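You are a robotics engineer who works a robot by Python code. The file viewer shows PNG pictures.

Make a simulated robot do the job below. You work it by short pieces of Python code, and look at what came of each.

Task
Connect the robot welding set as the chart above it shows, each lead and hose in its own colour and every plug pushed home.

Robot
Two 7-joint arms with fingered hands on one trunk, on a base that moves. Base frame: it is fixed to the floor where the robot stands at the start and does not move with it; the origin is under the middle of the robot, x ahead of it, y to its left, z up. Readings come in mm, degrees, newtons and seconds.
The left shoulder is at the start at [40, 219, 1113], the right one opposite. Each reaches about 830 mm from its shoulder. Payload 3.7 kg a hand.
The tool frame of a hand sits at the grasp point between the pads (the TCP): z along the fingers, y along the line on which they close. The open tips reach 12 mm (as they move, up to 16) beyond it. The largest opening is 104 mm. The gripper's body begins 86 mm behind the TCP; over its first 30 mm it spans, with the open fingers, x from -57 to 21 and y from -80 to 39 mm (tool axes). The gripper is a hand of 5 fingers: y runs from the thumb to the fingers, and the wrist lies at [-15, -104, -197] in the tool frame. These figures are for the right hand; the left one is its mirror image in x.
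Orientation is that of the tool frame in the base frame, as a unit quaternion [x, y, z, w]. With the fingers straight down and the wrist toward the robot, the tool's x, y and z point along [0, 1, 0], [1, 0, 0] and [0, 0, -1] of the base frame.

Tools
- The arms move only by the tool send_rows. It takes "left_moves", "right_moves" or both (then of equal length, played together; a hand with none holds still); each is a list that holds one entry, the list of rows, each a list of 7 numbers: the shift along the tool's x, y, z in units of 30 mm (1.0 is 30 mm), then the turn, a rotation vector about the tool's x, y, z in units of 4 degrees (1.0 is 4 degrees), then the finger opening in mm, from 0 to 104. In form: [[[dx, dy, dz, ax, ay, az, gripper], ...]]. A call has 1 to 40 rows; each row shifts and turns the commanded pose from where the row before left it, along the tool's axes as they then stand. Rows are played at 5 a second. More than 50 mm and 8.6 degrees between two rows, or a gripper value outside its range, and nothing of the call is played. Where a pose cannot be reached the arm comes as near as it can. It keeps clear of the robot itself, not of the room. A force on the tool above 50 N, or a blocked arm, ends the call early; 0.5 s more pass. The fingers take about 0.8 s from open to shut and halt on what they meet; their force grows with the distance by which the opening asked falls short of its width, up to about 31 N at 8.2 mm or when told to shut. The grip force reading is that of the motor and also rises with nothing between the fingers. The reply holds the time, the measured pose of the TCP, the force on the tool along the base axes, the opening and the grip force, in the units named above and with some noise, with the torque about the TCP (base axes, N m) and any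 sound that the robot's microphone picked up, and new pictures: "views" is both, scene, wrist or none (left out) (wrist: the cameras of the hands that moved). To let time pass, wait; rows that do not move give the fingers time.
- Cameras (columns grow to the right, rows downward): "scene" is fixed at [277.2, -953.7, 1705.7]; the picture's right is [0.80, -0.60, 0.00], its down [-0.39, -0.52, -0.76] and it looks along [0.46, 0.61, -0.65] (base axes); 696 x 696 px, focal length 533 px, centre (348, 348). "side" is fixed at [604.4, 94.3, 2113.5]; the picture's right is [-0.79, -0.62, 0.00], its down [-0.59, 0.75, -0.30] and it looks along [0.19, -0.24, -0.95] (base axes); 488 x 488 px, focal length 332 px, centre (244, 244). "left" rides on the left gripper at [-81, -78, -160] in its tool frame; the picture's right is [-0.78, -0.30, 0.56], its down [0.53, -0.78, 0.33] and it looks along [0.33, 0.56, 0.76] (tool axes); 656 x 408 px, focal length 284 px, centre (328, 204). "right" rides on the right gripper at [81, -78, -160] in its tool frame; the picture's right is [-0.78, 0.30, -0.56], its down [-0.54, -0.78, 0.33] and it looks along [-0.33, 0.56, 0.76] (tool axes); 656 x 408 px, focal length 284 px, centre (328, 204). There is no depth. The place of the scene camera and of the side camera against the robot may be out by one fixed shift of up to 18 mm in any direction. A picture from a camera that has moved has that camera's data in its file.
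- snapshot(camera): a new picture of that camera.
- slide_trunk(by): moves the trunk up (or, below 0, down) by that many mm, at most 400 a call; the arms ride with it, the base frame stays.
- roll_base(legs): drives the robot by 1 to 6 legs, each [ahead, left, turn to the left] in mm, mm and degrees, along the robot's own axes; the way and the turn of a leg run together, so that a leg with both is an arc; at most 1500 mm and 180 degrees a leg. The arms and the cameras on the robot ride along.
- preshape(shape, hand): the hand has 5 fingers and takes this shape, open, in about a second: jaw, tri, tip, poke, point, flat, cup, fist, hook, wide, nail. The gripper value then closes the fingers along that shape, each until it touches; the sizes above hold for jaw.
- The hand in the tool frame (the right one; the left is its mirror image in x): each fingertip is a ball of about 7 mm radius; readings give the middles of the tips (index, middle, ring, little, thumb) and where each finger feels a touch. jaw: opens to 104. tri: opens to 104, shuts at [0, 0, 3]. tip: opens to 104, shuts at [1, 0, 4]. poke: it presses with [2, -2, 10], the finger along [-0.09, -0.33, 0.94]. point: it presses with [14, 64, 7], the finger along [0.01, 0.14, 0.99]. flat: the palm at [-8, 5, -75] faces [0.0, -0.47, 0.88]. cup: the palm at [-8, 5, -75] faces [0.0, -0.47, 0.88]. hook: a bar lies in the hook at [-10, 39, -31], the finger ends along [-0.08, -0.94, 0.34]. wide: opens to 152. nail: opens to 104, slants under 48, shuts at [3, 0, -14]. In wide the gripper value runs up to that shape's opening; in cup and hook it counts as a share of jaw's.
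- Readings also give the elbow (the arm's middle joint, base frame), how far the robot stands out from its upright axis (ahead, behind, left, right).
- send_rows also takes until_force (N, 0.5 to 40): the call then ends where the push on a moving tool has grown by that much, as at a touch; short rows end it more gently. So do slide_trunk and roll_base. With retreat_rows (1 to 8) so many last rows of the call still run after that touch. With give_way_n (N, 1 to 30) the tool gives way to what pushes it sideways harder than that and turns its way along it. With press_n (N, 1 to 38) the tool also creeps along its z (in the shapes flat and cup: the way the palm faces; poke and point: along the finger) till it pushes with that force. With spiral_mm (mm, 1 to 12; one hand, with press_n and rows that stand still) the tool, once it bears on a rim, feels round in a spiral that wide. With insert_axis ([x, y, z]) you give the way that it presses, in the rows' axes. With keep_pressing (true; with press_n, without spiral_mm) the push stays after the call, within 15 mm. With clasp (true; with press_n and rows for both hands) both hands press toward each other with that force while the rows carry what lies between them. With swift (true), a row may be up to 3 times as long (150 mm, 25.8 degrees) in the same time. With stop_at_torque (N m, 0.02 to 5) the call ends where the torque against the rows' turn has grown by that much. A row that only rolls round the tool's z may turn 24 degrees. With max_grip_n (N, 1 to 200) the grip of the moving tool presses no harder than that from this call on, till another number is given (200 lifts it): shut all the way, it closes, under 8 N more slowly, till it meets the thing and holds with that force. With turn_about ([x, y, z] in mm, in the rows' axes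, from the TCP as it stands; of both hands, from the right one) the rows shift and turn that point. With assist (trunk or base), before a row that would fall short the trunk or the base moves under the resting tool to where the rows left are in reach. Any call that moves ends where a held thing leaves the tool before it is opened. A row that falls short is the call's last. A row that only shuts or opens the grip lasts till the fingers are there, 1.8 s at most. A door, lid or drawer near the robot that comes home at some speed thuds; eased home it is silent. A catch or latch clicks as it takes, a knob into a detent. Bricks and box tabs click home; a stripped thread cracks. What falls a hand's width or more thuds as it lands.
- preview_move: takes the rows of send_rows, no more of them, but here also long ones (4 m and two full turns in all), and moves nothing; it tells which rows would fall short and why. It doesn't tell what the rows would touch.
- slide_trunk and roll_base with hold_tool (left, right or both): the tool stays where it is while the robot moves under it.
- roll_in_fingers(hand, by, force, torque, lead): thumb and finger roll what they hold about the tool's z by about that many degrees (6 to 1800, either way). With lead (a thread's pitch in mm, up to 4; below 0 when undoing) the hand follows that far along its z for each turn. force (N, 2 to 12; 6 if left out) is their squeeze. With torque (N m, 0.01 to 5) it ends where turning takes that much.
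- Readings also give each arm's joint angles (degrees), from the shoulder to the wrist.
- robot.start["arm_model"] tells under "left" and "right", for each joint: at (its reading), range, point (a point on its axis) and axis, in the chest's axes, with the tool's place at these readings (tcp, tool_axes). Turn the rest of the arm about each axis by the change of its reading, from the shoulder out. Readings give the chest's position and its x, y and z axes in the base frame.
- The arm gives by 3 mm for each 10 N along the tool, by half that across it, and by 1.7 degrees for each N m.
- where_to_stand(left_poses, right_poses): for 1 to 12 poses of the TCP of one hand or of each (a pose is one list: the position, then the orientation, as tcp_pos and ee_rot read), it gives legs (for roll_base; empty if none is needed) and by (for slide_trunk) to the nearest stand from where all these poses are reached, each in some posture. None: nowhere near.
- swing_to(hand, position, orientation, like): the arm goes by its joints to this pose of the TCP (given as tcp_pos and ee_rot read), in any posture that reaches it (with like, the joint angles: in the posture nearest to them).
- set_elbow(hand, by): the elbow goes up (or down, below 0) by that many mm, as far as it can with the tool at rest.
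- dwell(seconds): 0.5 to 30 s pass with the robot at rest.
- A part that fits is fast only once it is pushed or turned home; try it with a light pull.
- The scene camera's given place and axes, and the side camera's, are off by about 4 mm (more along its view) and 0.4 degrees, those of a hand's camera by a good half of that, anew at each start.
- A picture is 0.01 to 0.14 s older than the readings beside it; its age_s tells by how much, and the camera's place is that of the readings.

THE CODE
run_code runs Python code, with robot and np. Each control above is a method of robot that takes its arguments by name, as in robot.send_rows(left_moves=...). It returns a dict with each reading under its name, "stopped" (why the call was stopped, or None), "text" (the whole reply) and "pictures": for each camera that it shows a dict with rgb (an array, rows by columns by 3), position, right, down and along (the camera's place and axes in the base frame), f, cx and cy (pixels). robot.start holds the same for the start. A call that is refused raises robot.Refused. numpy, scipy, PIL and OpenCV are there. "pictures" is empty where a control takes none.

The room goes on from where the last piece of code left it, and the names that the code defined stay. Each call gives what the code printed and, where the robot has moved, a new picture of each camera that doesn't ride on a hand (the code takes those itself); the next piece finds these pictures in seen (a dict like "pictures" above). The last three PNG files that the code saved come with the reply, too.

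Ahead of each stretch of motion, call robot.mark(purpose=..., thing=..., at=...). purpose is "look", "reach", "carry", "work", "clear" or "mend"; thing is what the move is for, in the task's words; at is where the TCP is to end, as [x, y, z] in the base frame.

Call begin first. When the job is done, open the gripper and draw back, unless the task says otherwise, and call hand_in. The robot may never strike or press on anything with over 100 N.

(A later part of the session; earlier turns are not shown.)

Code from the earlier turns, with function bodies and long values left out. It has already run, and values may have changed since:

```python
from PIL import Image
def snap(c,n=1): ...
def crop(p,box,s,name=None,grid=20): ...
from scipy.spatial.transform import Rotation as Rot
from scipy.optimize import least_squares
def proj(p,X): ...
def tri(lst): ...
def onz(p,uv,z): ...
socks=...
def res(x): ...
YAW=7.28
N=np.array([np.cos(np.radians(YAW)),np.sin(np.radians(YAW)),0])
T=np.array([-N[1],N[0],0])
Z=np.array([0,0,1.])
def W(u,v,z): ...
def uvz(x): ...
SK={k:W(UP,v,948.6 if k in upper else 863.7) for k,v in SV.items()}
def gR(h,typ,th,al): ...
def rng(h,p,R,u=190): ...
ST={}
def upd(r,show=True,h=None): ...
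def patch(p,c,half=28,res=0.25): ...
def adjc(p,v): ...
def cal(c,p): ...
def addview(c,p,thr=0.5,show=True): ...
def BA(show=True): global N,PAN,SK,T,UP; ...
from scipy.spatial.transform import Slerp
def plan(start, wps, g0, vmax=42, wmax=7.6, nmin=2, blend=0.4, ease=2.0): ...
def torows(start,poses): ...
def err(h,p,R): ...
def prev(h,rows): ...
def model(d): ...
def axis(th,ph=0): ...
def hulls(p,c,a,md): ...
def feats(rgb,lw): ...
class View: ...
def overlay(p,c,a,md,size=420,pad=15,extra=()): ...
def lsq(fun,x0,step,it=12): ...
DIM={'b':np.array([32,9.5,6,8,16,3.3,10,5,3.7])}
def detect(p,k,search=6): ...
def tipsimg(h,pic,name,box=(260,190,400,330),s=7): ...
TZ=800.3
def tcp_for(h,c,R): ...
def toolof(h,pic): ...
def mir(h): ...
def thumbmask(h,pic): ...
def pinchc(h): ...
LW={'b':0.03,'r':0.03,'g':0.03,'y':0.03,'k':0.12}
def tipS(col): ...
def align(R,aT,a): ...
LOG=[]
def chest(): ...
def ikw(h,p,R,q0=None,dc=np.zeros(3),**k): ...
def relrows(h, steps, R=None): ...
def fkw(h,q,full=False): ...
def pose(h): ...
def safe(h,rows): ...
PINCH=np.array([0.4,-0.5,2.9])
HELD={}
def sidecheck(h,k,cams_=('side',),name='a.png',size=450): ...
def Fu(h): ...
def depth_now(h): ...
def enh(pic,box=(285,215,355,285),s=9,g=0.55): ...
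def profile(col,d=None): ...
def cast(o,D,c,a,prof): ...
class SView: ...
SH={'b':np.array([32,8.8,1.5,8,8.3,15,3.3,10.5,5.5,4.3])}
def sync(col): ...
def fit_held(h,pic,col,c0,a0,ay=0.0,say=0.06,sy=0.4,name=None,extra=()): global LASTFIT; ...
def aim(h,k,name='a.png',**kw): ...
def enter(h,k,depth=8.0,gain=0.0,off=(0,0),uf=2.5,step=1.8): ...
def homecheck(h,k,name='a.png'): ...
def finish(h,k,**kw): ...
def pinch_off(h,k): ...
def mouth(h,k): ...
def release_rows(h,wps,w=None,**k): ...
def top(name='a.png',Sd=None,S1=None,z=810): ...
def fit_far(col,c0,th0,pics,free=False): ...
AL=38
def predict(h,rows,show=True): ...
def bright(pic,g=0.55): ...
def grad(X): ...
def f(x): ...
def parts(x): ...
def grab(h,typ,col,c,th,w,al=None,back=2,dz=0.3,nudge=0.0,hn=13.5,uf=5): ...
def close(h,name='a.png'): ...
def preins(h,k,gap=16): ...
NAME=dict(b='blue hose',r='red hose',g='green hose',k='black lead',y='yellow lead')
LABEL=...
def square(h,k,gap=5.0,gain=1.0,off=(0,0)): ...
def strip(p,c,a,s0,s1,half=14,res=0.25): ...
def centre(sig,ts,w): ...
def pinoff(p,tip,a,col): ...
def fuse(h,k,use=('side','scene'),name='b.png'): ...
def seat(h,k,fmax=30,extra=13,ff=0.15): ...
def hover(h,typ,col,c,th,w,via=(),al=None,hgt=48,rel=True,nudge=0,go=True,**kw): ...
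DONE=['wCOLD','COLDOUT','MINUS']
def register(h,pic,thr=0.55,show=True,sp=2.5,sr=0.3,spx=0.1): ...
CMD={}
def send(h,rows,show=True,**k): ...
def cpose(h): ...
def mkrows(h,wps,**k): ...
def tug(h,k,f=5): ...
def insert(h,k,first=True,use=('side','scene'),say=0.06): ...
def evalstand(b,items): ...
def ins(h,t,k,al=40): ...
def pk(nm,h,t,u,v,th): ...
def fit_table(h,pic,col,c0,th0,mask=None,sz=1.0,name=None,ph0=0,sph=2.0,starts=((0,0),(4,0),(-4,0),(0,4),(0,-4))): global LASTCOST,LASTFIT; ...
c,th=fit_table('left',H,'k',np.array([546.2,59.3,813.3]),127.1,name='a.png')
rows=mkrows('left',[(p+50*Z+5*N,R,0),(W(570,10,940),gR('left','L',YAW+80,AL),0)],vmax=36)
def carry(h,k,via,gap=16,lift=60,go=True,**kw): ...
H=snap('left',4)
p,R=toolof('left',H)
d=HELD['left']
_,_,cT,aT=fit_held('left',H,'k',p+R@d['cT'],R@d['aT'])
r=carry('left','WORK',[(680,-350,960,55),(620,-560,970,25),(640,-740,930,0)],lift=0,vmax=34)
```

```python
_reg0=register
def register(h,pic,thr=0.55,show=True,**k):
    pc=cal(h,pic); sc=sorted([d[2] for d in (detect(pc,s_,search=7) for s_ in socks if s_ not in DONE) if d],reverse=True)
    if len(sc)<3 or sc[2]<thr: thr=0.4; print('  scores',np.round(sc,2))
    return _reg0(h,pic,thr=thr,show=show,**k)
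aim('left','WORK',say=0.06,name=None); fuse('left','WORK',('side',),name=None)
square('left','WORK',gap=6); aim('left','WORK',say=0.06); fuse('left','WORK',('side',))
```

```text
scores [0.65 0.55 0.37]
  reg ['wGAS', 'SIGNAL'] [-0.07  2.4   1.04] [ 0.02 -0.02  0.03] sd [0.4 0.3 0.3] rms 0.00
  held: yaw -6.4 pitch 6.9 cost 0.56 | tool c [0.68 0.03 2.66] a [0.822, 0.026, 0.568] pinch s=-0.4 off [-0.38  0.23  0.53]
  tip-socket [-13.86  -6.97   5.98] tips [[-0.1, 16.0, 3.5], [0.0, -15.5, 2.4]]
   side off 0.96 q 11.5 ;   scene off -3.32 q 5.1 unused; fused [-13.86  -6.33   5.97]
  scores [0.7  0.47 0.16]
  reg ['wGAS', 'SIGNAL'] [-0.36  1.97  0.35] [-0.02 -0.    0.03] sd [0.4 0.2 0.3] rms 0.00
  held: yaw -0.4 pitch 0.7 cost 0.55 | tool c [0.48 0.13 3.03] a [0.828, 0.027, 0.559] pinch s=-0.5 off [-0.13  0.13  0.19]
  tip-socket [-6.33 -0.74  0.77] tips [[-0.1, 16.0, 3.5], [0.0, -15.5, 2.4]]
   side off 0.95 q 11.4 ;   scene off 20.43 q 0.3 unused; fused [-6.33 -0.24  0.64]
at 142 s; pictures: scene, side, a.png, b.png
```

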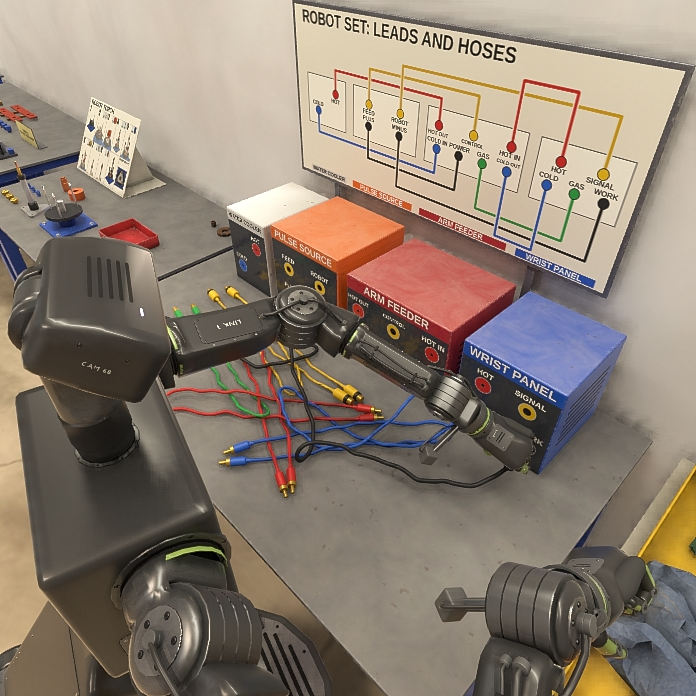

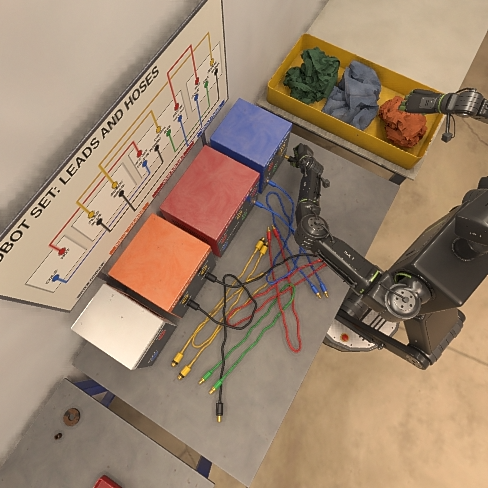

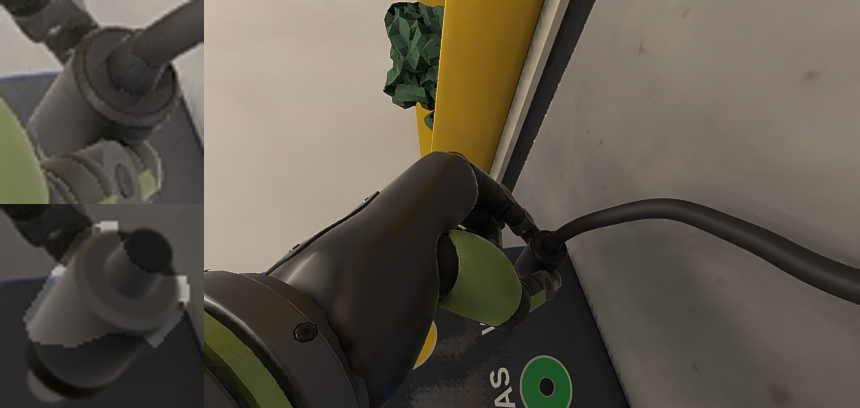

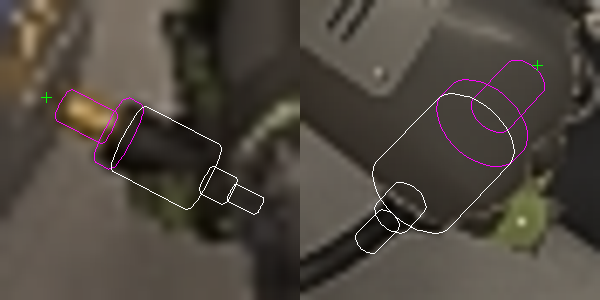

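```python
_pinoff0=pinoff
def pinoff(p,tip,a,col):
    t,q,m=_pinoff0(p,tip,a,col)
    if p['f']<400: t-=np.interp(tip@T,[-700,-500,-150,200],[0.8,0.1,-0.6,-0.9])
    return t,(q if q>8 else 0),m
ok=finish('left','WORK',off=(0.35,0)); ok=ok and Fu('left')>2
if ok: DONE.append('WORK')
print(ok)
```

```text
t 143.9 stopped: None
  left uvz [ 832.14 -748.68  862.2 ] F [-0.78 -0.61 -1.2 ] w 16.4 g 31.0 q [86.0, 3.6, -109.2, 57.0, 69.2, -26.1, -12.3] elb [ 606. -394. 1125.]
  | left_touch: [[0.1, 12.0, 3.4], -, -, -, [-1.2, -11.7, 2.4]]
  | left joints allow a turn about the tool's z of: [0.0, 0.0]
  depth/offset by hand pose [7.57 0.98 0.44]
  depth/offset by hand pose [7.57 0.98 0.44]
  body off axis [-36.17   0.97  -0.02]
t 146.3 stopped: None
  left uvz [ 850.02 -750.76  864.1 ] F [-16.2    1.06  -0.2 ] w 17.8 g 31.4 q [83.9, 1.2, -105.6, 48.0, 80.7, -26.7, -27.9] elb [ 599. -404. 1109.]
  | left_touch: [[-1.0, 11.9, 2.5], -, -, -, [-3.2, -13.1, 2.5]]
  | left joints allow a turn about the tool's z of: [0.0, 0.0]
  | heard: snap
  depth/offset by hand pose [24.85 -0.98  2.6 ]
  F [-16.2    1.06  -0.2 ] moment about mouth [0.06, -0.043, -0.172] tips [[-1.3, 14.5, 3.4], [-3.0, -16.9, 2.7]]
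  pull L 10.7 F [ 2.31 -2.41 -1.2 ] None []
  depth/offset by hand pose [23.35  0.74  0.13]
  scores [0.72 0.45 0.19]
  held: yaw -1.3 pitch -0.3 cost 0.4 | tool c [-0.57 -0.69  2.16] a [0.819, 0.046, 0.572] pinch s=0.5 off [-0.41 -0.03  0.59]
  raw tip-socket [20.51 -1.   -0.78] pin length 20.3
True
at 148 s; pictures: scene, side, a.png
```

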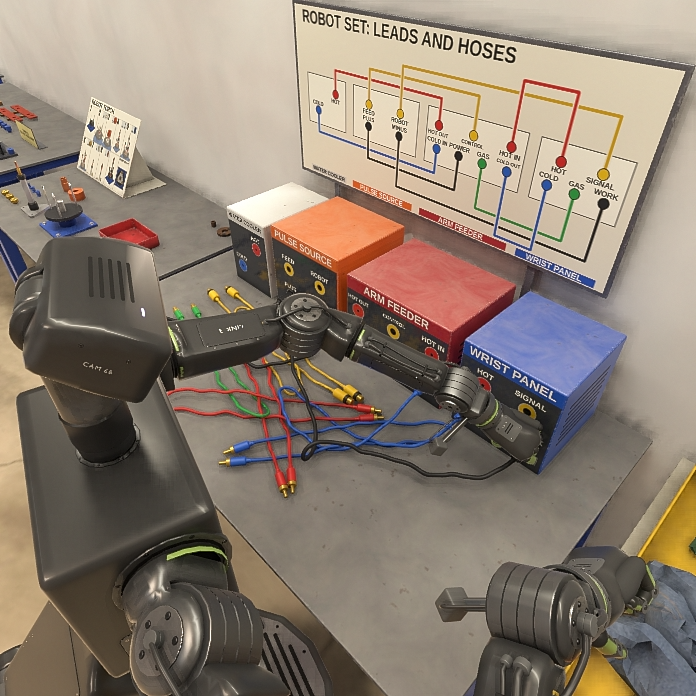

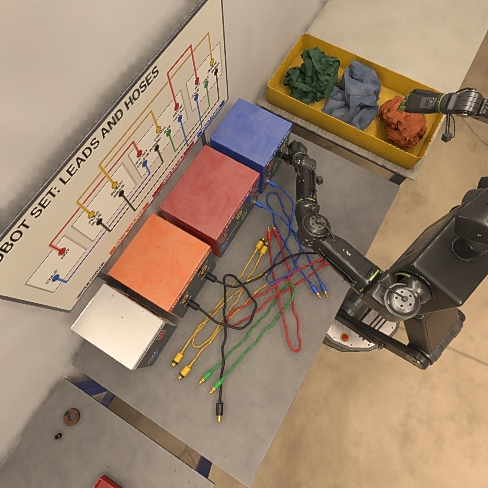

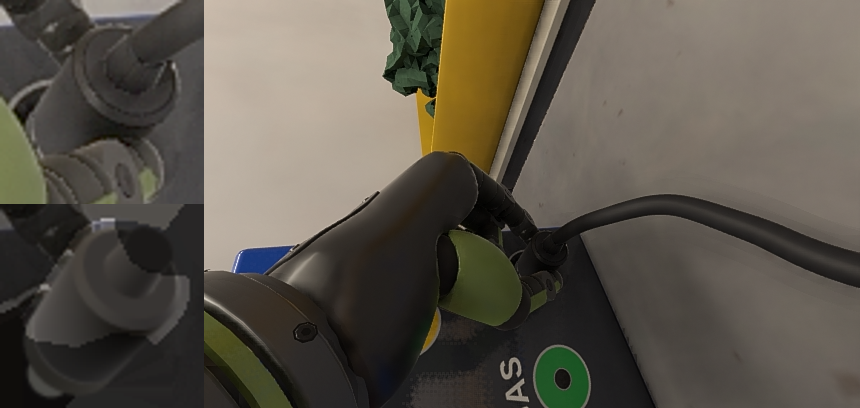

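```python
SH['g']=np.array([32.7,9.5,2.2,7,9.3,16,4.5,10.6,5.8,4.0]); sync('g')
Sd=snap('side',5); c,th=fit_far('g',W(632,168,811),YAW+78,[cal('side',Sd)])
H=hover('left','L','g',c,th,30,via=[(700,-600,975,15),(680,-250,960,60)],vmax=45)
if H: crop(bright(H),(280,120,520,340),4,'a.png',20); top('b.png')
```

```text
far: c [603.82 239.55 809.94] uv [629.31 161.1  809.94] th 85.8 cost 1.70
  predicted q [ 105.  122. -118.   92.   54.  -28.  -18.] e 0.0 elbow [ 233.   -7. 1104.] lowest 1098
t 155.5 stopped: None
  left uvz [627.7  158.13 861.8 ] F [-0.2  -0.78  0.5 ] w 28.8 g 0.1 q [101.4, 121.3, -116.5, 92.5, 54.4, -26.9, -16.2] elb [ 233.   -6. 1115.]
  | left joints allow a turn about the tool's z of: [170.0, -110.0]
at 156 s; pictures: scene, side, a.png, b.png
```

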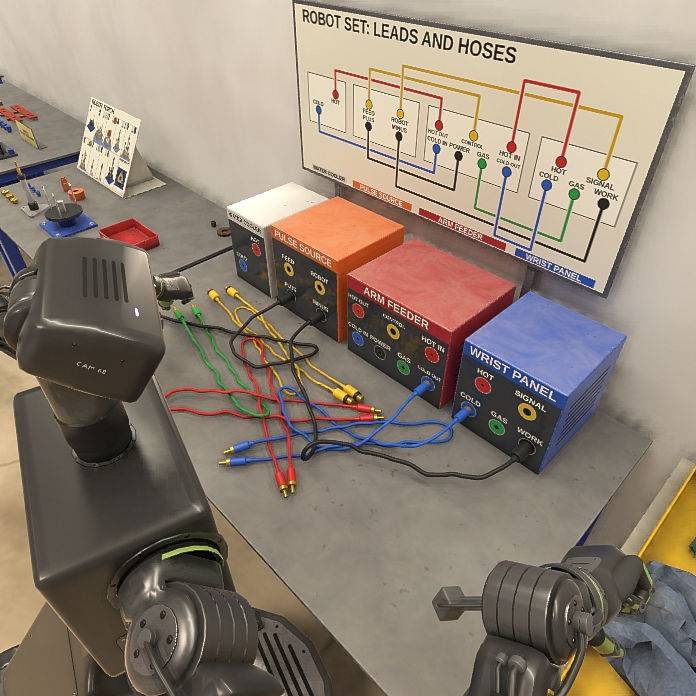

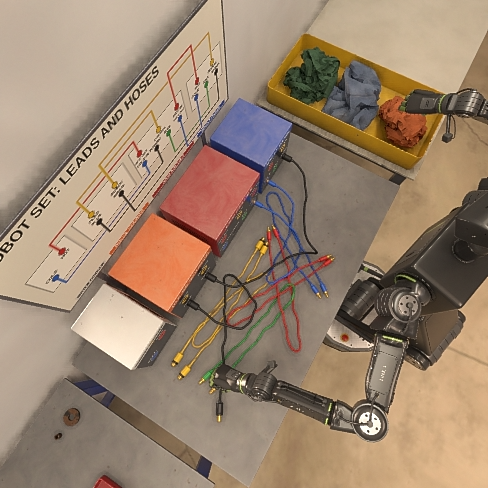

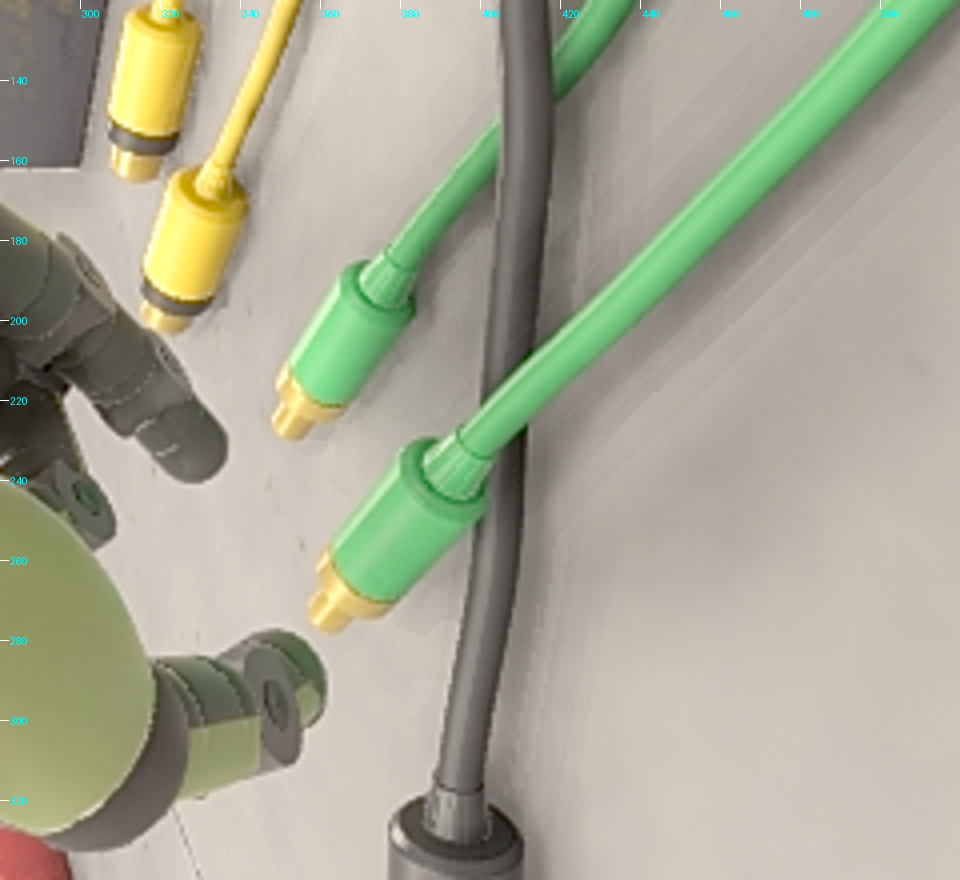

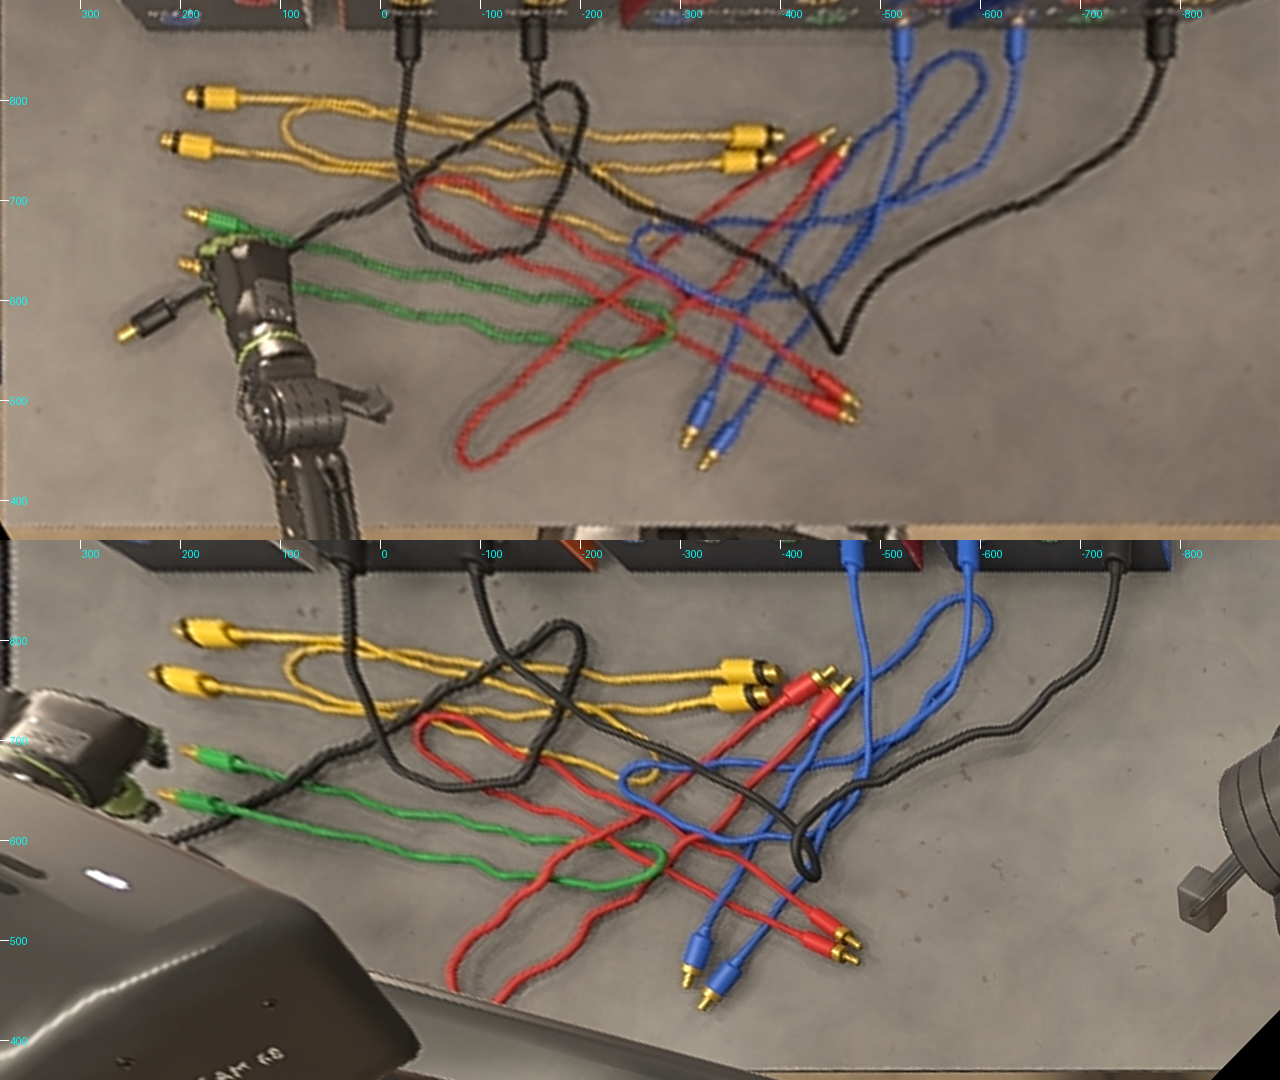

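```python
pc=cal('left',H); sc=cal('scene',snap('scene',8))
def triplug(L):  # two views of rear-face centre and pin tip
    r_=tri([(p,a) for p,a,b in L]); t_=tri([(p,b) for p,a,b in L]); a=(t_-r_)/np.linalg.norm(t_-r_); print('  len %.1f'%np.linalg.norm(t_-r_),uvz(r_),uvz(t_))
    return np.r_[r_+a*16.3,np.degrees(np.arctan2(a[1],a[0])),np.degrees(np.arcsin(a[2]))]
g1=triplug([(pc,(280+447/4,120+478/4),(280+327/4,120+615/4)),(sc,(176.9,319.3),(171.9,307.6))]); g2=triplug([(pc,(280+383/4,120+290/4),(280+290/4,120+425/4)),(sc,(198.0,315.0),(192.6,304.0))]); print(g1,g2)
Image.fromarray(np.hstack([overlay(p,g[:3],axis(g[3],g[4]),model(DIM['g']),size=300) for g in (g1,g2) for p in (pc,sc)])).save('a.png')
x0=np.r_[g1,g2,SH['g'],np.zeros(3)]; sd=np.array([0.5,1,.3,.3,1,2,1,.2,1,1]); x=x0.copy()
def parts(x): return [(pc,x[:3],axis(x[3],x[4])),(pc,x[5:8],axis(x[8],x[9])),(sc,x[:3]+x[20:23],axis(x[3],x[4])),(sc,x[5:8]+x[20:23],axis(x[8],x[9]))]
for rep in range(4):
    Vs=[SView(p,cc,a,profile('g',x[10:20]),pad=2) for p,cc,a in parts(x)]
    x,cst=lsq(lambda x:np.concatenate([v.res(cc,a,profile('g',x[10:20])) for v,(p,cc,a) in zip(Vs,parts(x))]+[np.repeat(x[20:23]/1.5,20),np.repeat((x[14]-x[11])/0.2,20),np.repeat((x[10:20]-x0[10:20])/sd,25)]),x,[.4,.4,.4,1,1]*2+[.3,.2,.3,.3,.2,.4,.2,.4,.2,.2]+[.4]*3,5)
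print(x,cst)
Image.fromarray(np.hstack([v.show(cc,a,profile('g',x[10:20]),240) for v,(p,cc,a) in zip(Vs,parts(x))])).save('b.png')
```

```text
len 70.1 [603.69 119.5  846.66] [626.45 184.99 836.25]
  len 59.5 [675.13 143.84 809.8 ] [693.1  200.49 808.02]
[587.   210.8  844.24  78.12  -8.54] [654.38 244.27 809.32  79.68  -1.72]
[594.   222.37 835.79  81.62  -2.93 650.9  240.3  813.5   81.26  -1.67  32.63   8.24   2.09   7.41   8.39  17.34   4.32  10.6    4.96   3.71   2.67  -0.12
  -1.77] 1.0922507823715728
at 156 s; pictures: a.png, b.png
```

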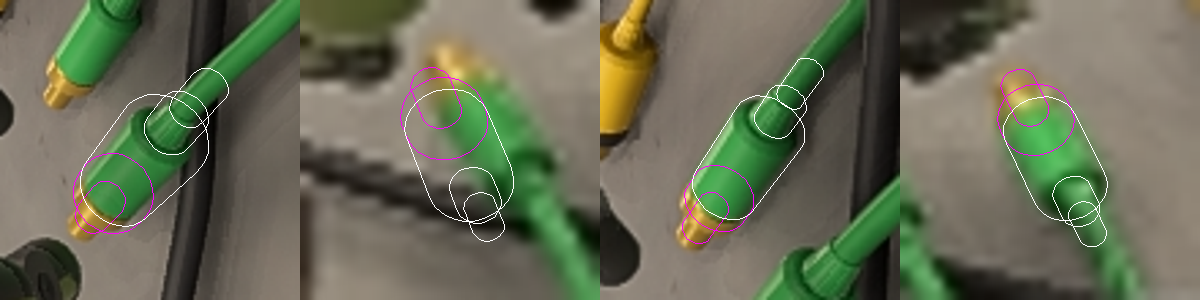

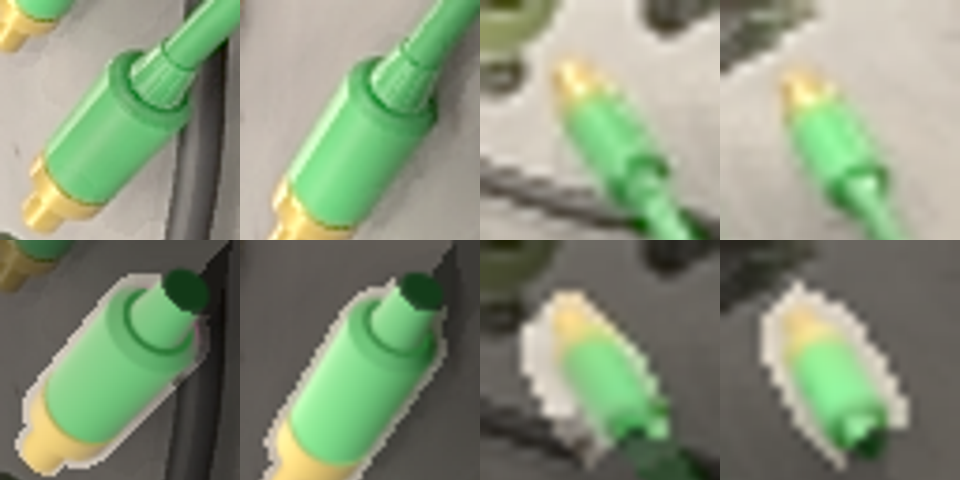

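```python
sdv=cal('side',Sd); cam=pc['position']
def along(X,k): return cam+(X-cam)*k
x0=np.r_[along(x[:3],1.09),83,-3,along(x[5:8],1.03),82,0,32.7,9,2.2,7,9,18,4.6,10.6,5.5,4.0,np.zeros(6)]; x=x0.copy()
def parts(x): return [(pc,x[:3],axis(x[3],x[4])),(pc,x[5:8],axis(x[8],x[9])),(sc,x[:3]+x[20:23],axis(x[3],x[4])),(sc,x[5:8]+x[20:23],axis(x[8],x[9])),(sdv,x[:3]+x[23:26],axis(x[3],x[4])),(sdv,x[5:8]+x[23:26],axis(x[8],x[9]))]
wv=[1,1,2,2,3,3]
for rep in range(4):
    Vs=[SView(p,cc,a,profile('g',x[10:20]),pad=2) for p,cc,a in parts(x)]
    x,cst=lsq(lambda x:np.concatenate([np.tile(v.res(cc,a,profile('g',x[10:20])),w_) for w_,v,(p,cc,a) in zip(wv,Vs,parts(x))]+[np.repeat(x[20:26]/1.5,20),np.repeat((x[14]-x[11])/0.2,20),np.repeat((x[10:20]-x0[10:20])/sd,25),np.repeat((x[7]-TZ-x[11])/1.5,20)]),x,[.4,.4,.4,1,1]*2+[.3,.2,.3,.3,.2,.4,.2,.4,.2,.2]+[.4]*6,5)
print(x,cst,uvz(x[:3]))
Image.fromarray(np.hstack([v.show(cc,a,profile('g',x[10:20]),200) for v,(p,cc,a) in zip(Vs,parts(x))])).save('b.png')
for uv in [(280+492/4,120+520/4),(280+480/4,120+650/4),(280+462/4,120+780/4)]: print(uvz(onz(pc,uv,808)))
```

```text
[603.37 239.14 823.8   85.08   2.3  652.66 242.38 811.66  82.06  -0.16  32.4    8.85   2.12   7.02   8.83  16.4    4.76  10.57   5.55   3.92   0.91  -1.41
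  -0.85  -0.12  -1.29   0.88] 1.0109854530178255 [628.81 160.75 823.8 ]
[625.03 160.02 808.  ]
[613.07 183.98 808.  ]
[601.47 211.25 808.  ]
at 156 s; pictures: b.png
```

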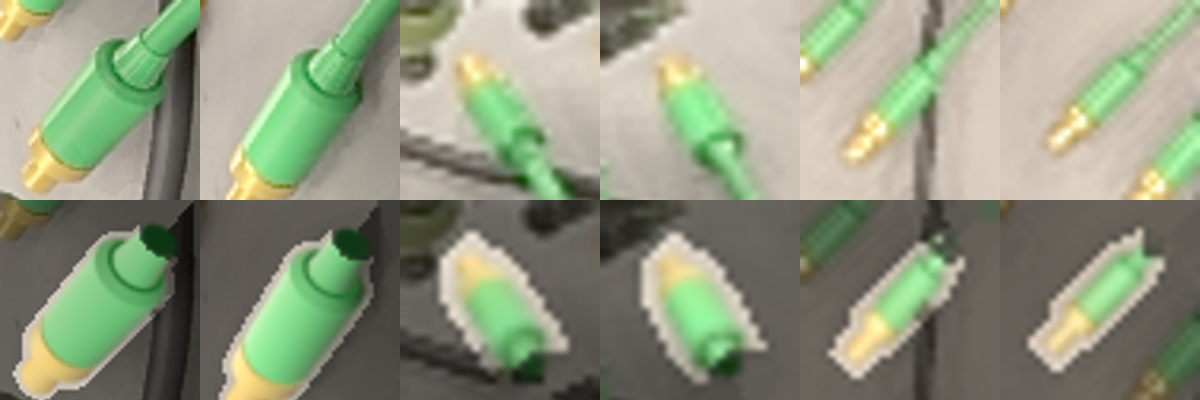

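```python
SH['g']=np.array([32.7,8.95,2.2,7,8.95,16.3,4.8,10.6,5.6,4.0]); sync('g')
c=pc['position']+(x[:3]-pc['position'])*1.008; th=85.
r,H,pt,Rg=grab('left','L','g',c,th,30)
if not r['stopped']:
    close('left',name='c.png')
    r=carry('left','wGAS',[(640,40,930,75),(690,-280,970,50),(660,-520,960,15),(700,-660,915,0)],lift=50,vmax=36)
    if r and not r['stopped']:
        e=aim('left','wGAS',say=0.06); e=fuse('left','wGAS',('side',))
```

```text
t 157.5 stopped: None
  left uvz [627.15 157.8  828.6 ] F [-0.39 -0.66  0.  ] w 28.8 g 0.2 q [105.1, 120.1, -124.3, 89.2, 50.2, -22.1, -12.8] elb [ 239.   -3. 1104.]
  | left joints allow a turn about the tool's z of: [10.0, -100.0]
  err uvz [-1.84  1.6   2.59] rot [0.1  0.13 0.02]
  closed w 11.9 g 20.5 F [0.5, 0.7, 2.1] touch None tips [[-1.8, 4.7, 1.8], [2.0, -5.0, 0.0]]
  held: yaw 98.0 pitch 45.1 cost 1.3 | tool c [ 8.51 -2.1   5.2 ] a [0.958, -0.246, -0.149] pinch s=-7.9 off [-0.85  0.01 -5.48]
  predicted q [ 81.  -7. -93.   4. 136. -79. -83.] e 24.8 elbow [ 581. -447. 1101.] lowest 1101
PREVIEW: left hand would fall short: row 34, 35, 36, 37 (row 34: the arm is stretched; short by 5.0 mm and 1.0 degrees; no clear posture reaches the last pose from here; it does with the base 100.0 mm ahead and 0.0 to the left; it does with the tool turned by [-4.0, -30.0, 3.0] degrees about the base axes; with assist the robot looks for a place from which the rows are in reach)
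at 160 s; pictures: scene, side, c.png
```

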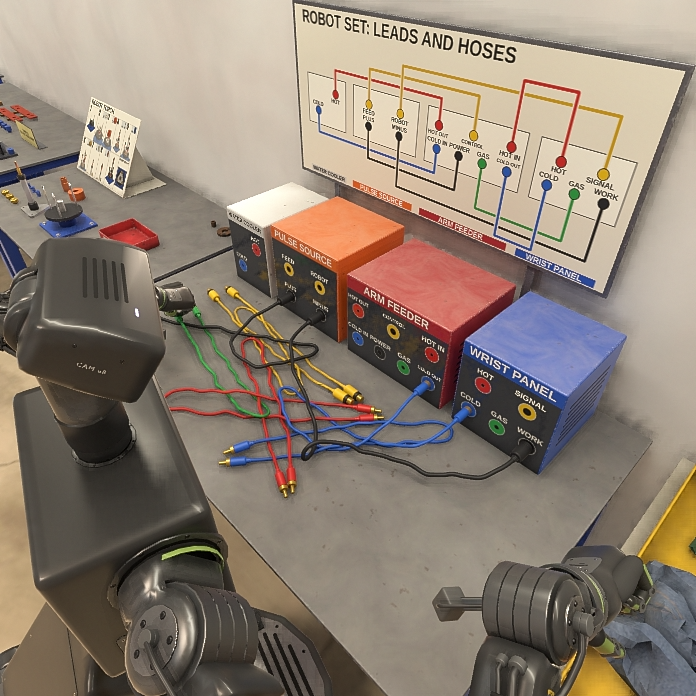

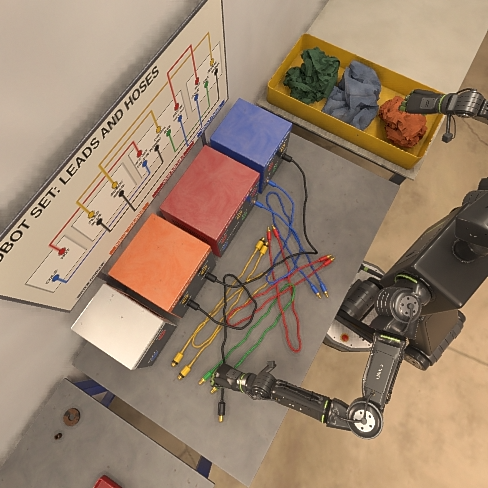

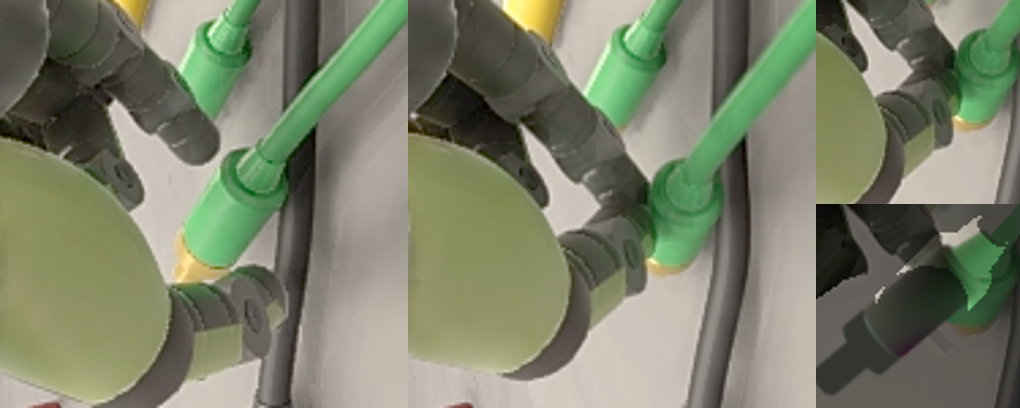

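```python
robot.mark(purpose="mend",thing="green hose plug, pinch missed",at=list(pose('left')[0]))
r=send('left',[[0,0,0,0,0,0,32.]])
H=snap('left',5); LOG.append(('reopen g',H,dict(ST))); tm=thumbmask('left',H)
print('before:'); Ho=LOG[-3][1]; ST_=dict(ST); ST.update(LOG[-3][2]); tm0=thumbmask('left',Ho); ST.update(ST_)
c1,th1=fit_table('left',Ho,'g',c,th,mask=tm0,sz=100,sph=100,starts=((0,0),)); f0=LASTFIT; print(toolof('left',Ho)[1].T@(c1-toolof('left',Ho)[0]))
print('now:'); c2,th2=fit_table('left',H,'g',c-5*Z,th,mask=tm,sz=100,sph=100); print(toolof('left',H)[1].T@(c2-toolof('left',H)[0]))
Image.fromarray(np.hstack([f0,LASTFIT,np.array(crop(bright(H),(286,170,446,330),2.55,None,0))])).save('a.png')
```

```text
t 160.6 stopped: None
  left uvz [626.73 159.27 826.8 ] F [-0.12  0.62  0.7 ] w 31.7 g 0.1 q [105.0, 120.1, -124.3, 89.2, 50.2, -22.1, -12.8] elb [ 239.   -3. 1104.]
  | left_mean force: [0.23, 0.56, 1.5]
  | right_mean force: [-0.12, 0.32, 0.09]
  | left joints allow a turn about the tool's z of: [10.0, -100.0]
before:
  table: c [603.29 241.03 822.16] uv [628.96 162.64 822.16] th 84.8 pitch 2.9 cost 0.87
[-1.53  0.8   6.59]
now:
  table: c [608.73 242.32 820.34] uv [634.53 163.23 820.34] th 83.7 pitch 2.1 cost 0.86
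[-0.43  6.34  9.74]
at 161 s; pictures: scene, side, a.png
```

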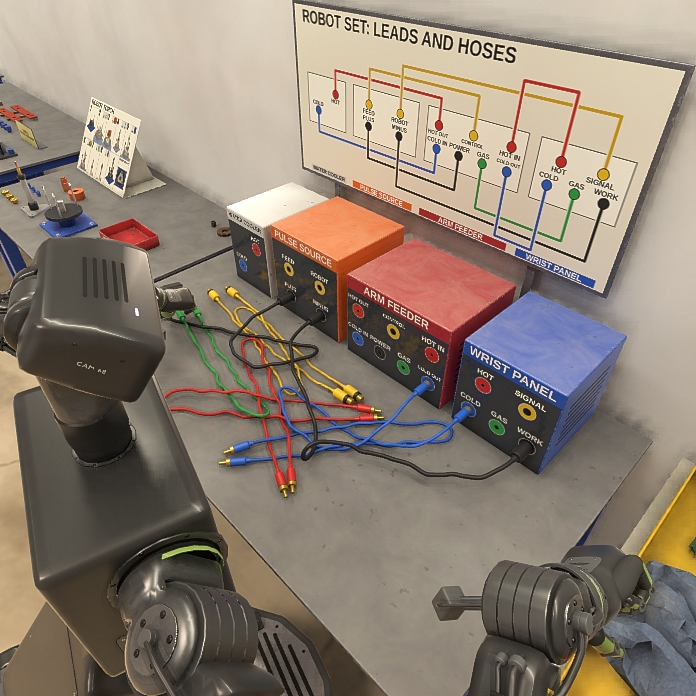

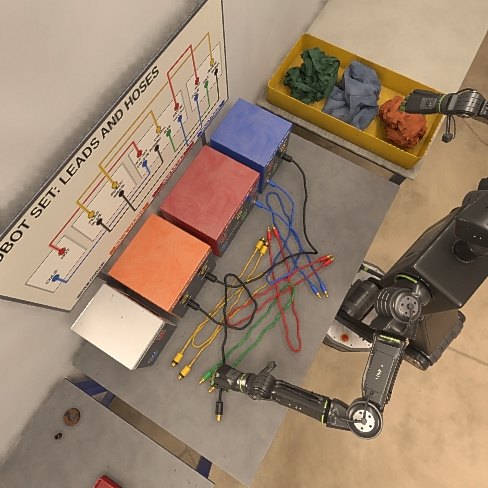

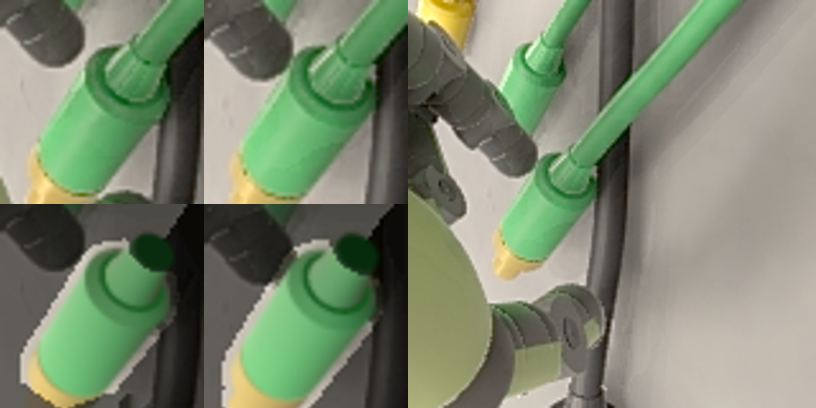

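```python
def close(h,name='a.png'):
    Ho=LOG[-1][1]; r=send(h,[[0,0,0,0,0,0,0.]],show=False); print('  closed w',r[h+'_gripper_width'],'g',r[h+'_grasp_force'],'F',r[h+'_contact_force'],'touch',r.get(h+'_touch'),'tips',np.array(r[h+'_fingertips'])[[0,4]].tolist())
    H=snap(h,4); LOG.append(('closed',H,dict(ST))); p,R=toolof(h,H); d=HELD[h]; t=np.array(r[h+'_fingertips']); tc=r.get(h+'_touch')
    ok=bool(tc) and tc[0] is not None and tc[4] is not None and abs(t[0,1]-t[4,1]-(2*DIM[d['col']][1]+6.3))<4.5
    cW,aW,cT,aT=fit_held(h,H,d['col'],p+R@d['cT'],R@d['aT']); ok=ok and aT@d['aT']>np.cos(np.radians(9)); d.update(cT=cT,aT=aT,cT0=cT)
    b=(250,180,400,330) if h=='right' else (256,180,406,330)
    if name: Image.fromarray(np.hstack([np.array(crop(bright(Ho),b,2.72,None,0)),np.array(crop(bright(H),b,2.72,None,0)),LASTFIT])).save(name)
    print('  hold ok:',ok); return ok
def trim(h,c,th,back=2,dz=-0.5,tol=1.6,zmin=None):
    # look at the plug between the open fingers; shift the hand only if it is off
    d=HELD[h]; H=LOG[-1][1]; p,R=toolof(h,H); free=c[2]>TZ+DIM[d['col']][1]+4
    c,th=fit_table(h,H,d['col'],c,th,mask=thumbmask(h,H),sz=100 if free else 3,sph=5,starts=((0,0),(3,0),(-3,0)))
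    v=c-H['position']; c=c-1.0*v/np.linalg.norm(v); a=axis(th); e=c-back*a+dz*Z-(p+R@(PINCH*mir(h))); y=R[:,1]
    print('  off: along %.1f side %.1f up %.1f'%(e@a,e@y,e[2]))
    if LASTCOST<1.3 and np.linalg.norm(e)<12 and (e[2]<-tol or e[2]>3 or abs(e@y)>3.5 or abs(e@a)>4):
        e[2]=max(e[2],TZ+7.5-(p+R@PINCH)[2]); r=send(h,relrows(h,[0.6*e,0.4*e]),show=False,until_force=5); print('  trimmed',r['stopped'],r[h+'_contact_force'])
        H=snap(h,3); LOG.append(('open',H,dict(ST))); p,R=toolof(h,H)
    cT=R.T@(c-p); print('  centre in tool',cT); cT[1]=0; d.update(cT=cT,aT=R.T@a); return c,th
robot.mark(purpose="mend",thing="green hose plug, pinch again",at=list(c2))
c,th=trim('left',c2,th2,dz=-1.5)
if close('left',name='c.png'):
    r=carry('left','wGAS',[(640,40,930,75),(690,-280,970,50),(660,-520,960,15),(700,-660,915,0)],lift=50,vmax=36)
    if r and not r['stopped']:
        e=aim('left','wGAS',say=0.06); e=fuse('left','wGAS',('side',))
```

```text
table: c [608.64 242.17 820.39] uv [634.42 163.09 820.39] th 83.8 pitch 2.0 cost 0.86
  off: along 1.3 side 6.3 up -6.5
  trimmed None [-0.7, -0.5, 0.2]
  centre in tool [ 2.53 -0.25  2.64]
  closed w 7.7 g 30.9 F [-0.2, -0.1, 0.0] touch [[-0.8, 7.1, 4.3], None, None, None, [-0.1, -10.2, 2.9]] tips [[-1.7, 10.7, 4.6], [-0.2, -14.7, 2.3]]
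  held: yaw 75.5 pitch -2.2 cost 1.01 | tool c [ 0.84 -1.95  4.23] a [0.763, 0.039, 0.645] pinch s=-1.9 off [-0.36  0.02  0.43]
  hold ok: True
  predicted q [  91.   15. -116.   80.   39.  -29.   19.] e 0.0 elbow [ 616. -326. 1147.] lowest 1101
t 170.5 stopped: None
  left uvz [ 812.17 -681.61  866.3 ] F [ 0.48 -0.97 -0.3 ] w 5.1 g 30.6 q [89.9, 17.2, -113.1, 81.5, 38.8, -30.8, 16.6] elb [ 618. -317. 1142.]
  | left_touch: [[-0.2, 8.7, 5.4], -, -, -, [1.3, -8.5, 2.7]]
  | left joints allow a turn about the tool's z of: [10.0, -140.0]
  err uvz [0.44 2.78 3.83] rot [-0.06 -0.19  0.3 ]
  scores [0.51 0.36 0.19]
  reg ['wHOT'] [0.19 2.49 0.79] [-0.03 -0.01  0.03] sd [2.5 0.5 0.4] rms 0.00
  held: yaw -3.0 pitch 11.7 cost 0.45 | tool c [2.75 0.   4.26] a [0.874, 0.094, 0.476] pinch s=-2.0 off [-0.43  0.19  0.76]
  tip-socket [-15.35  -2.89  13.33] tips [[-0.6, 11.8, 4.8], [1.7, -11.8, 3.3]]
Traceback (most recent call last):
  File "code59", line 6, in fuse
    q_=cal(nm,snap(nm,8)); ps[nm]=q_; t,q,m=pinoff(q_,tip,d['aW'],d['col']); good=nm in use and q>5 and abs(t)<4
                                            ~~~~~~^^^^^^^^^^^^^^^^^^^^^^^^^
  File "code70", line 4, in pinoff
    t,q,m=_pinoff0(p,tip,a,col)
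          ~~~~~~~~^^^^^^^^^^^^^
  File "code58", line 13, in pinoff
    t,q=centre((S_[:,0]-S_[:,2])/(S_.sum(1)+60)*100,ts,Rp+0.8); return t,q,m
        ~~~~~~^^^^^^^^^^^^^^^^^^^^^^^^^^^^^^^^^^^^^^^^^^^^^^^^
  File "code58", line 9, in centre
    r=np.convolve(np.pad(sig,len(k)//2,mode='edge'),k,'valid'); r2=np.where(np.abs(ts)<7,r,-1e9); i=r2.argmax()
                                                                   ~~~~~~~~^^^^^^^^^^^^^^^^^^^^^
ValueError: operands could not be broadcast together with shapes (135,) (136,) ()
at 171 s; pictures: scene, side, c.png, a.png
```

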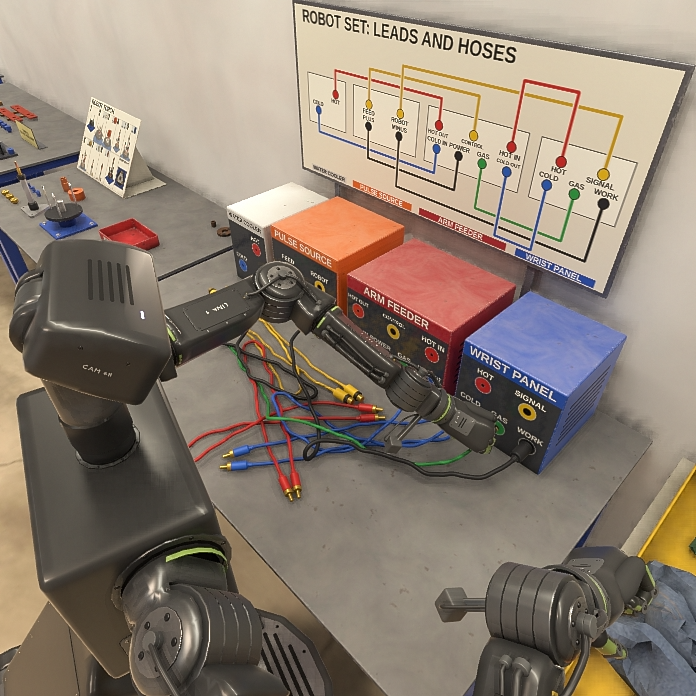

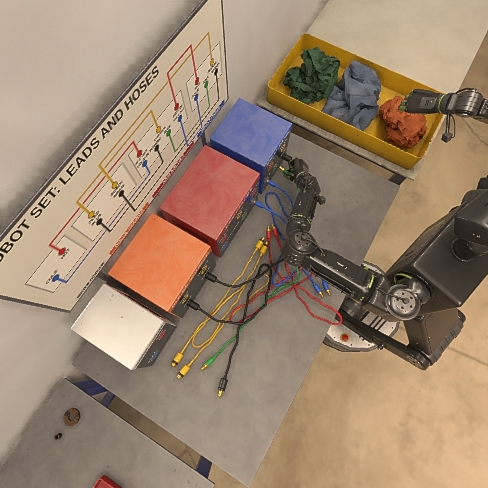

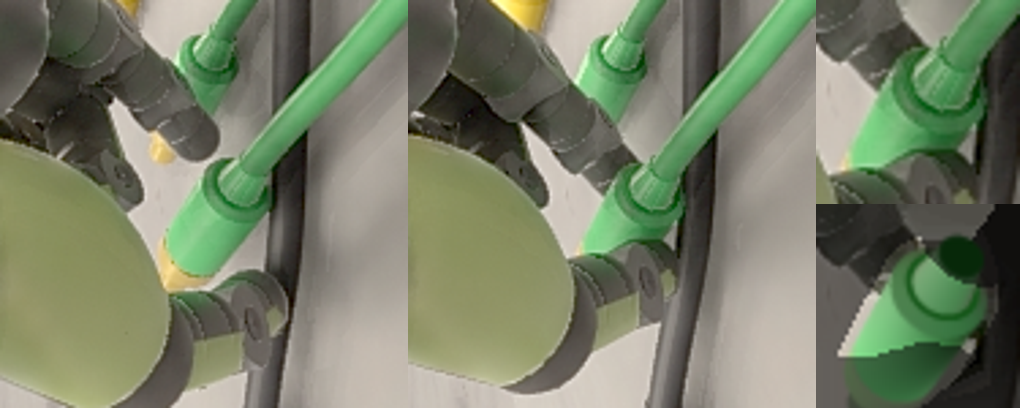

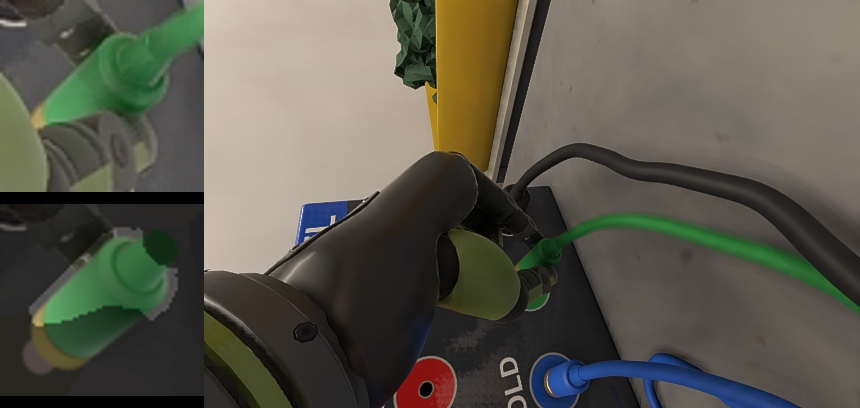

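```python
def centre(sig,ts,w):
    n=int(4*w/0.25); t=np.arange(-n,n+1)*0.25; k=np.exp(-0.5*(t/w)**2)*(1-(t/w)**2)
    r=np.convolve(np.pad(sig,n,mode='edge'),k,'valid'); r2=np.where(np.abs(ts)<7,r,-1e9); i=r2.argmax()
    return ts[i]+0.25*0.5*(r[i-1]-r[i+1])/(r[i-1]-2*r[i]+r[i+1]),r[i]/np.abs(k).sum()*2
def register(h,pic,thr=0.55,show=True,sp=2.5,sr=0.3,spx=0.1):
    pc=cal(h,pic); ds={k:detect(pc,k,search=7) for k in socks}; ds={k:d for k,d in ds.items() if d}
    o={k:d[3] for k,d in ds.items() if d[2]>thr and k not in DONE}
    if len(o)<3: o={k:d[3] for k,d in ds.items() if d[2]>0.42}; show and print('  scores',{k:round(float(d[2]),2) for k,d in ds.items()})
    if not o: print('  no sockets seen'); return lambda X:X
    A=np.array([SK[k] for k in o]); U=np.array(list(o.values())); p0,_=toolof(h,pic); wt=np.array([spx if (ds[k][2]>thr and k not in DONE) else 2.5*spx for k in o])[:,None]
    def f(x,X): return (X-p0)@Rot.from_rotvec(np.radians(x[3:])).as_matrix().T+p0+x[:3]
    s=least_squares(lambda x:np.r_[((proj(pc,f(x,A))-U)/wt).ravel(),x[:3]/sp,x[3:]/sr],np.zeros(6),loss='soft_l1',f_scale=2)
    sd=np.sqrt(np.diag(np.linalg.inv(s.jac.T@s.jac)))
    if show: print('  reg',list(o),uvz(s.x[:3]),s.x[3:],'sd',sd[:3].round(1),'rms %.2f'%np.sqrt(np.mean((proj(pc,f(s.x,A))-U)**2)))
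    return lambda X:f(s.x,X)
def square(h,k,gap=5.0,gain=1.0,off=(0,0)):
    d=HELD[h]; p,R=pose(h); tipT=d['cT']+tipS(d['col'])*d['aT']; S_=d['reg'](SK[k])+off[0]*T+off[1]*Z
    a=gain*N+(1-gain)*(R@d['aT']); R2=align(R,d['aT'],a/np.linalg.norm(a)); sl=Slerp([0,1],Rot.from_matrix([R,R2])); e=uvz(p+R@tipT-S_); poses=[]
    big=Rot.from_matrix(R2@R.T).magnitude()>np.radians(6)
    for w,l in ([(0.08,0.2),(0.2,0.55),(0.35,0.85),(0.55,1),(0.8,1),(1,1)] if big else [(0.2,0.45),(0.5,0.9),(0.8,1),(1,1)]):
        Rk=sl(l).as_matrix(); poses.append((S_+(e[0]+(-gap-e[0])*w)*N+(1-l)*(e[1]*T+e[2]*Z)-Rk@tipT,Rk,0))
    return send(h,torows((p,R),poses),show=False)
aim('left','wGAS',say=0.1,name=None); fuse('left','wGAS',('side',),name=None)
square('left','wGAS',gap=5); aim('left','wGAS',say=0.1); fuse('left','wGAS',('side',))
```

```text
scores {'wHOT': 0.51, 'wCOLD': 0.53, 'wGAS': 0.43, 'SIGNAL': 0.19, 'WORK': 0.25}
  reg ['wHOT', 'wCOLD', 'wGAS'] [-0.1   2.55  0.77] [-0.03  0.01 -0.05] sd [0.5 0.3 0.3] rms 0.08
  held: yaw -9.3 pitch 11.4 cost 0.51 | tool c [3.93 0.4  4.29] a [0.859, 0.201, 0.471] pinch s=-3.1 off [-0.72  0.22  1.22]
  tip-socket [-14.39  -7.55  13.8 ] tips [[-0.6, 11.8, 4.8], [1.7, -11.8, 3.3]]
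   side off 3.20 q 0.0 unused;   scene off -0.10 q 0.0 unused; fused [-14.39  -7.55  13.8 ]
  scores {'wHOT': 0.45, 'wCOLD': 0.65, 'wGAS': 0.16, 'WORK': 0.19}
  reg ['wHOT', 'wCOLD'] [ 0.58  2.59 -0.17] [-0.07 -0.01  0.02] sd [0.7 0.3 0.3] rms 0.01
  held: yaw -2.2 pitch 4.1 cost 0.56 | tool c [3.26 0.14 3.89] a [0.882, 0.233, 0.409] pinch s=-1.7 off [-0.22  0.27  0.32]
  tip-socket [-6.41 -2.08  3.22] tips [[-0.6, 11.8, 4.8], [3.6, -11.8, 2.2]]
   side off 3.80 q 0.0 unused;   scene off 9.26 q 0.0 unused; fused [-6.41 -2.08  3.22]
at 177 s; pictures: scene, side, a.png, b.png
```

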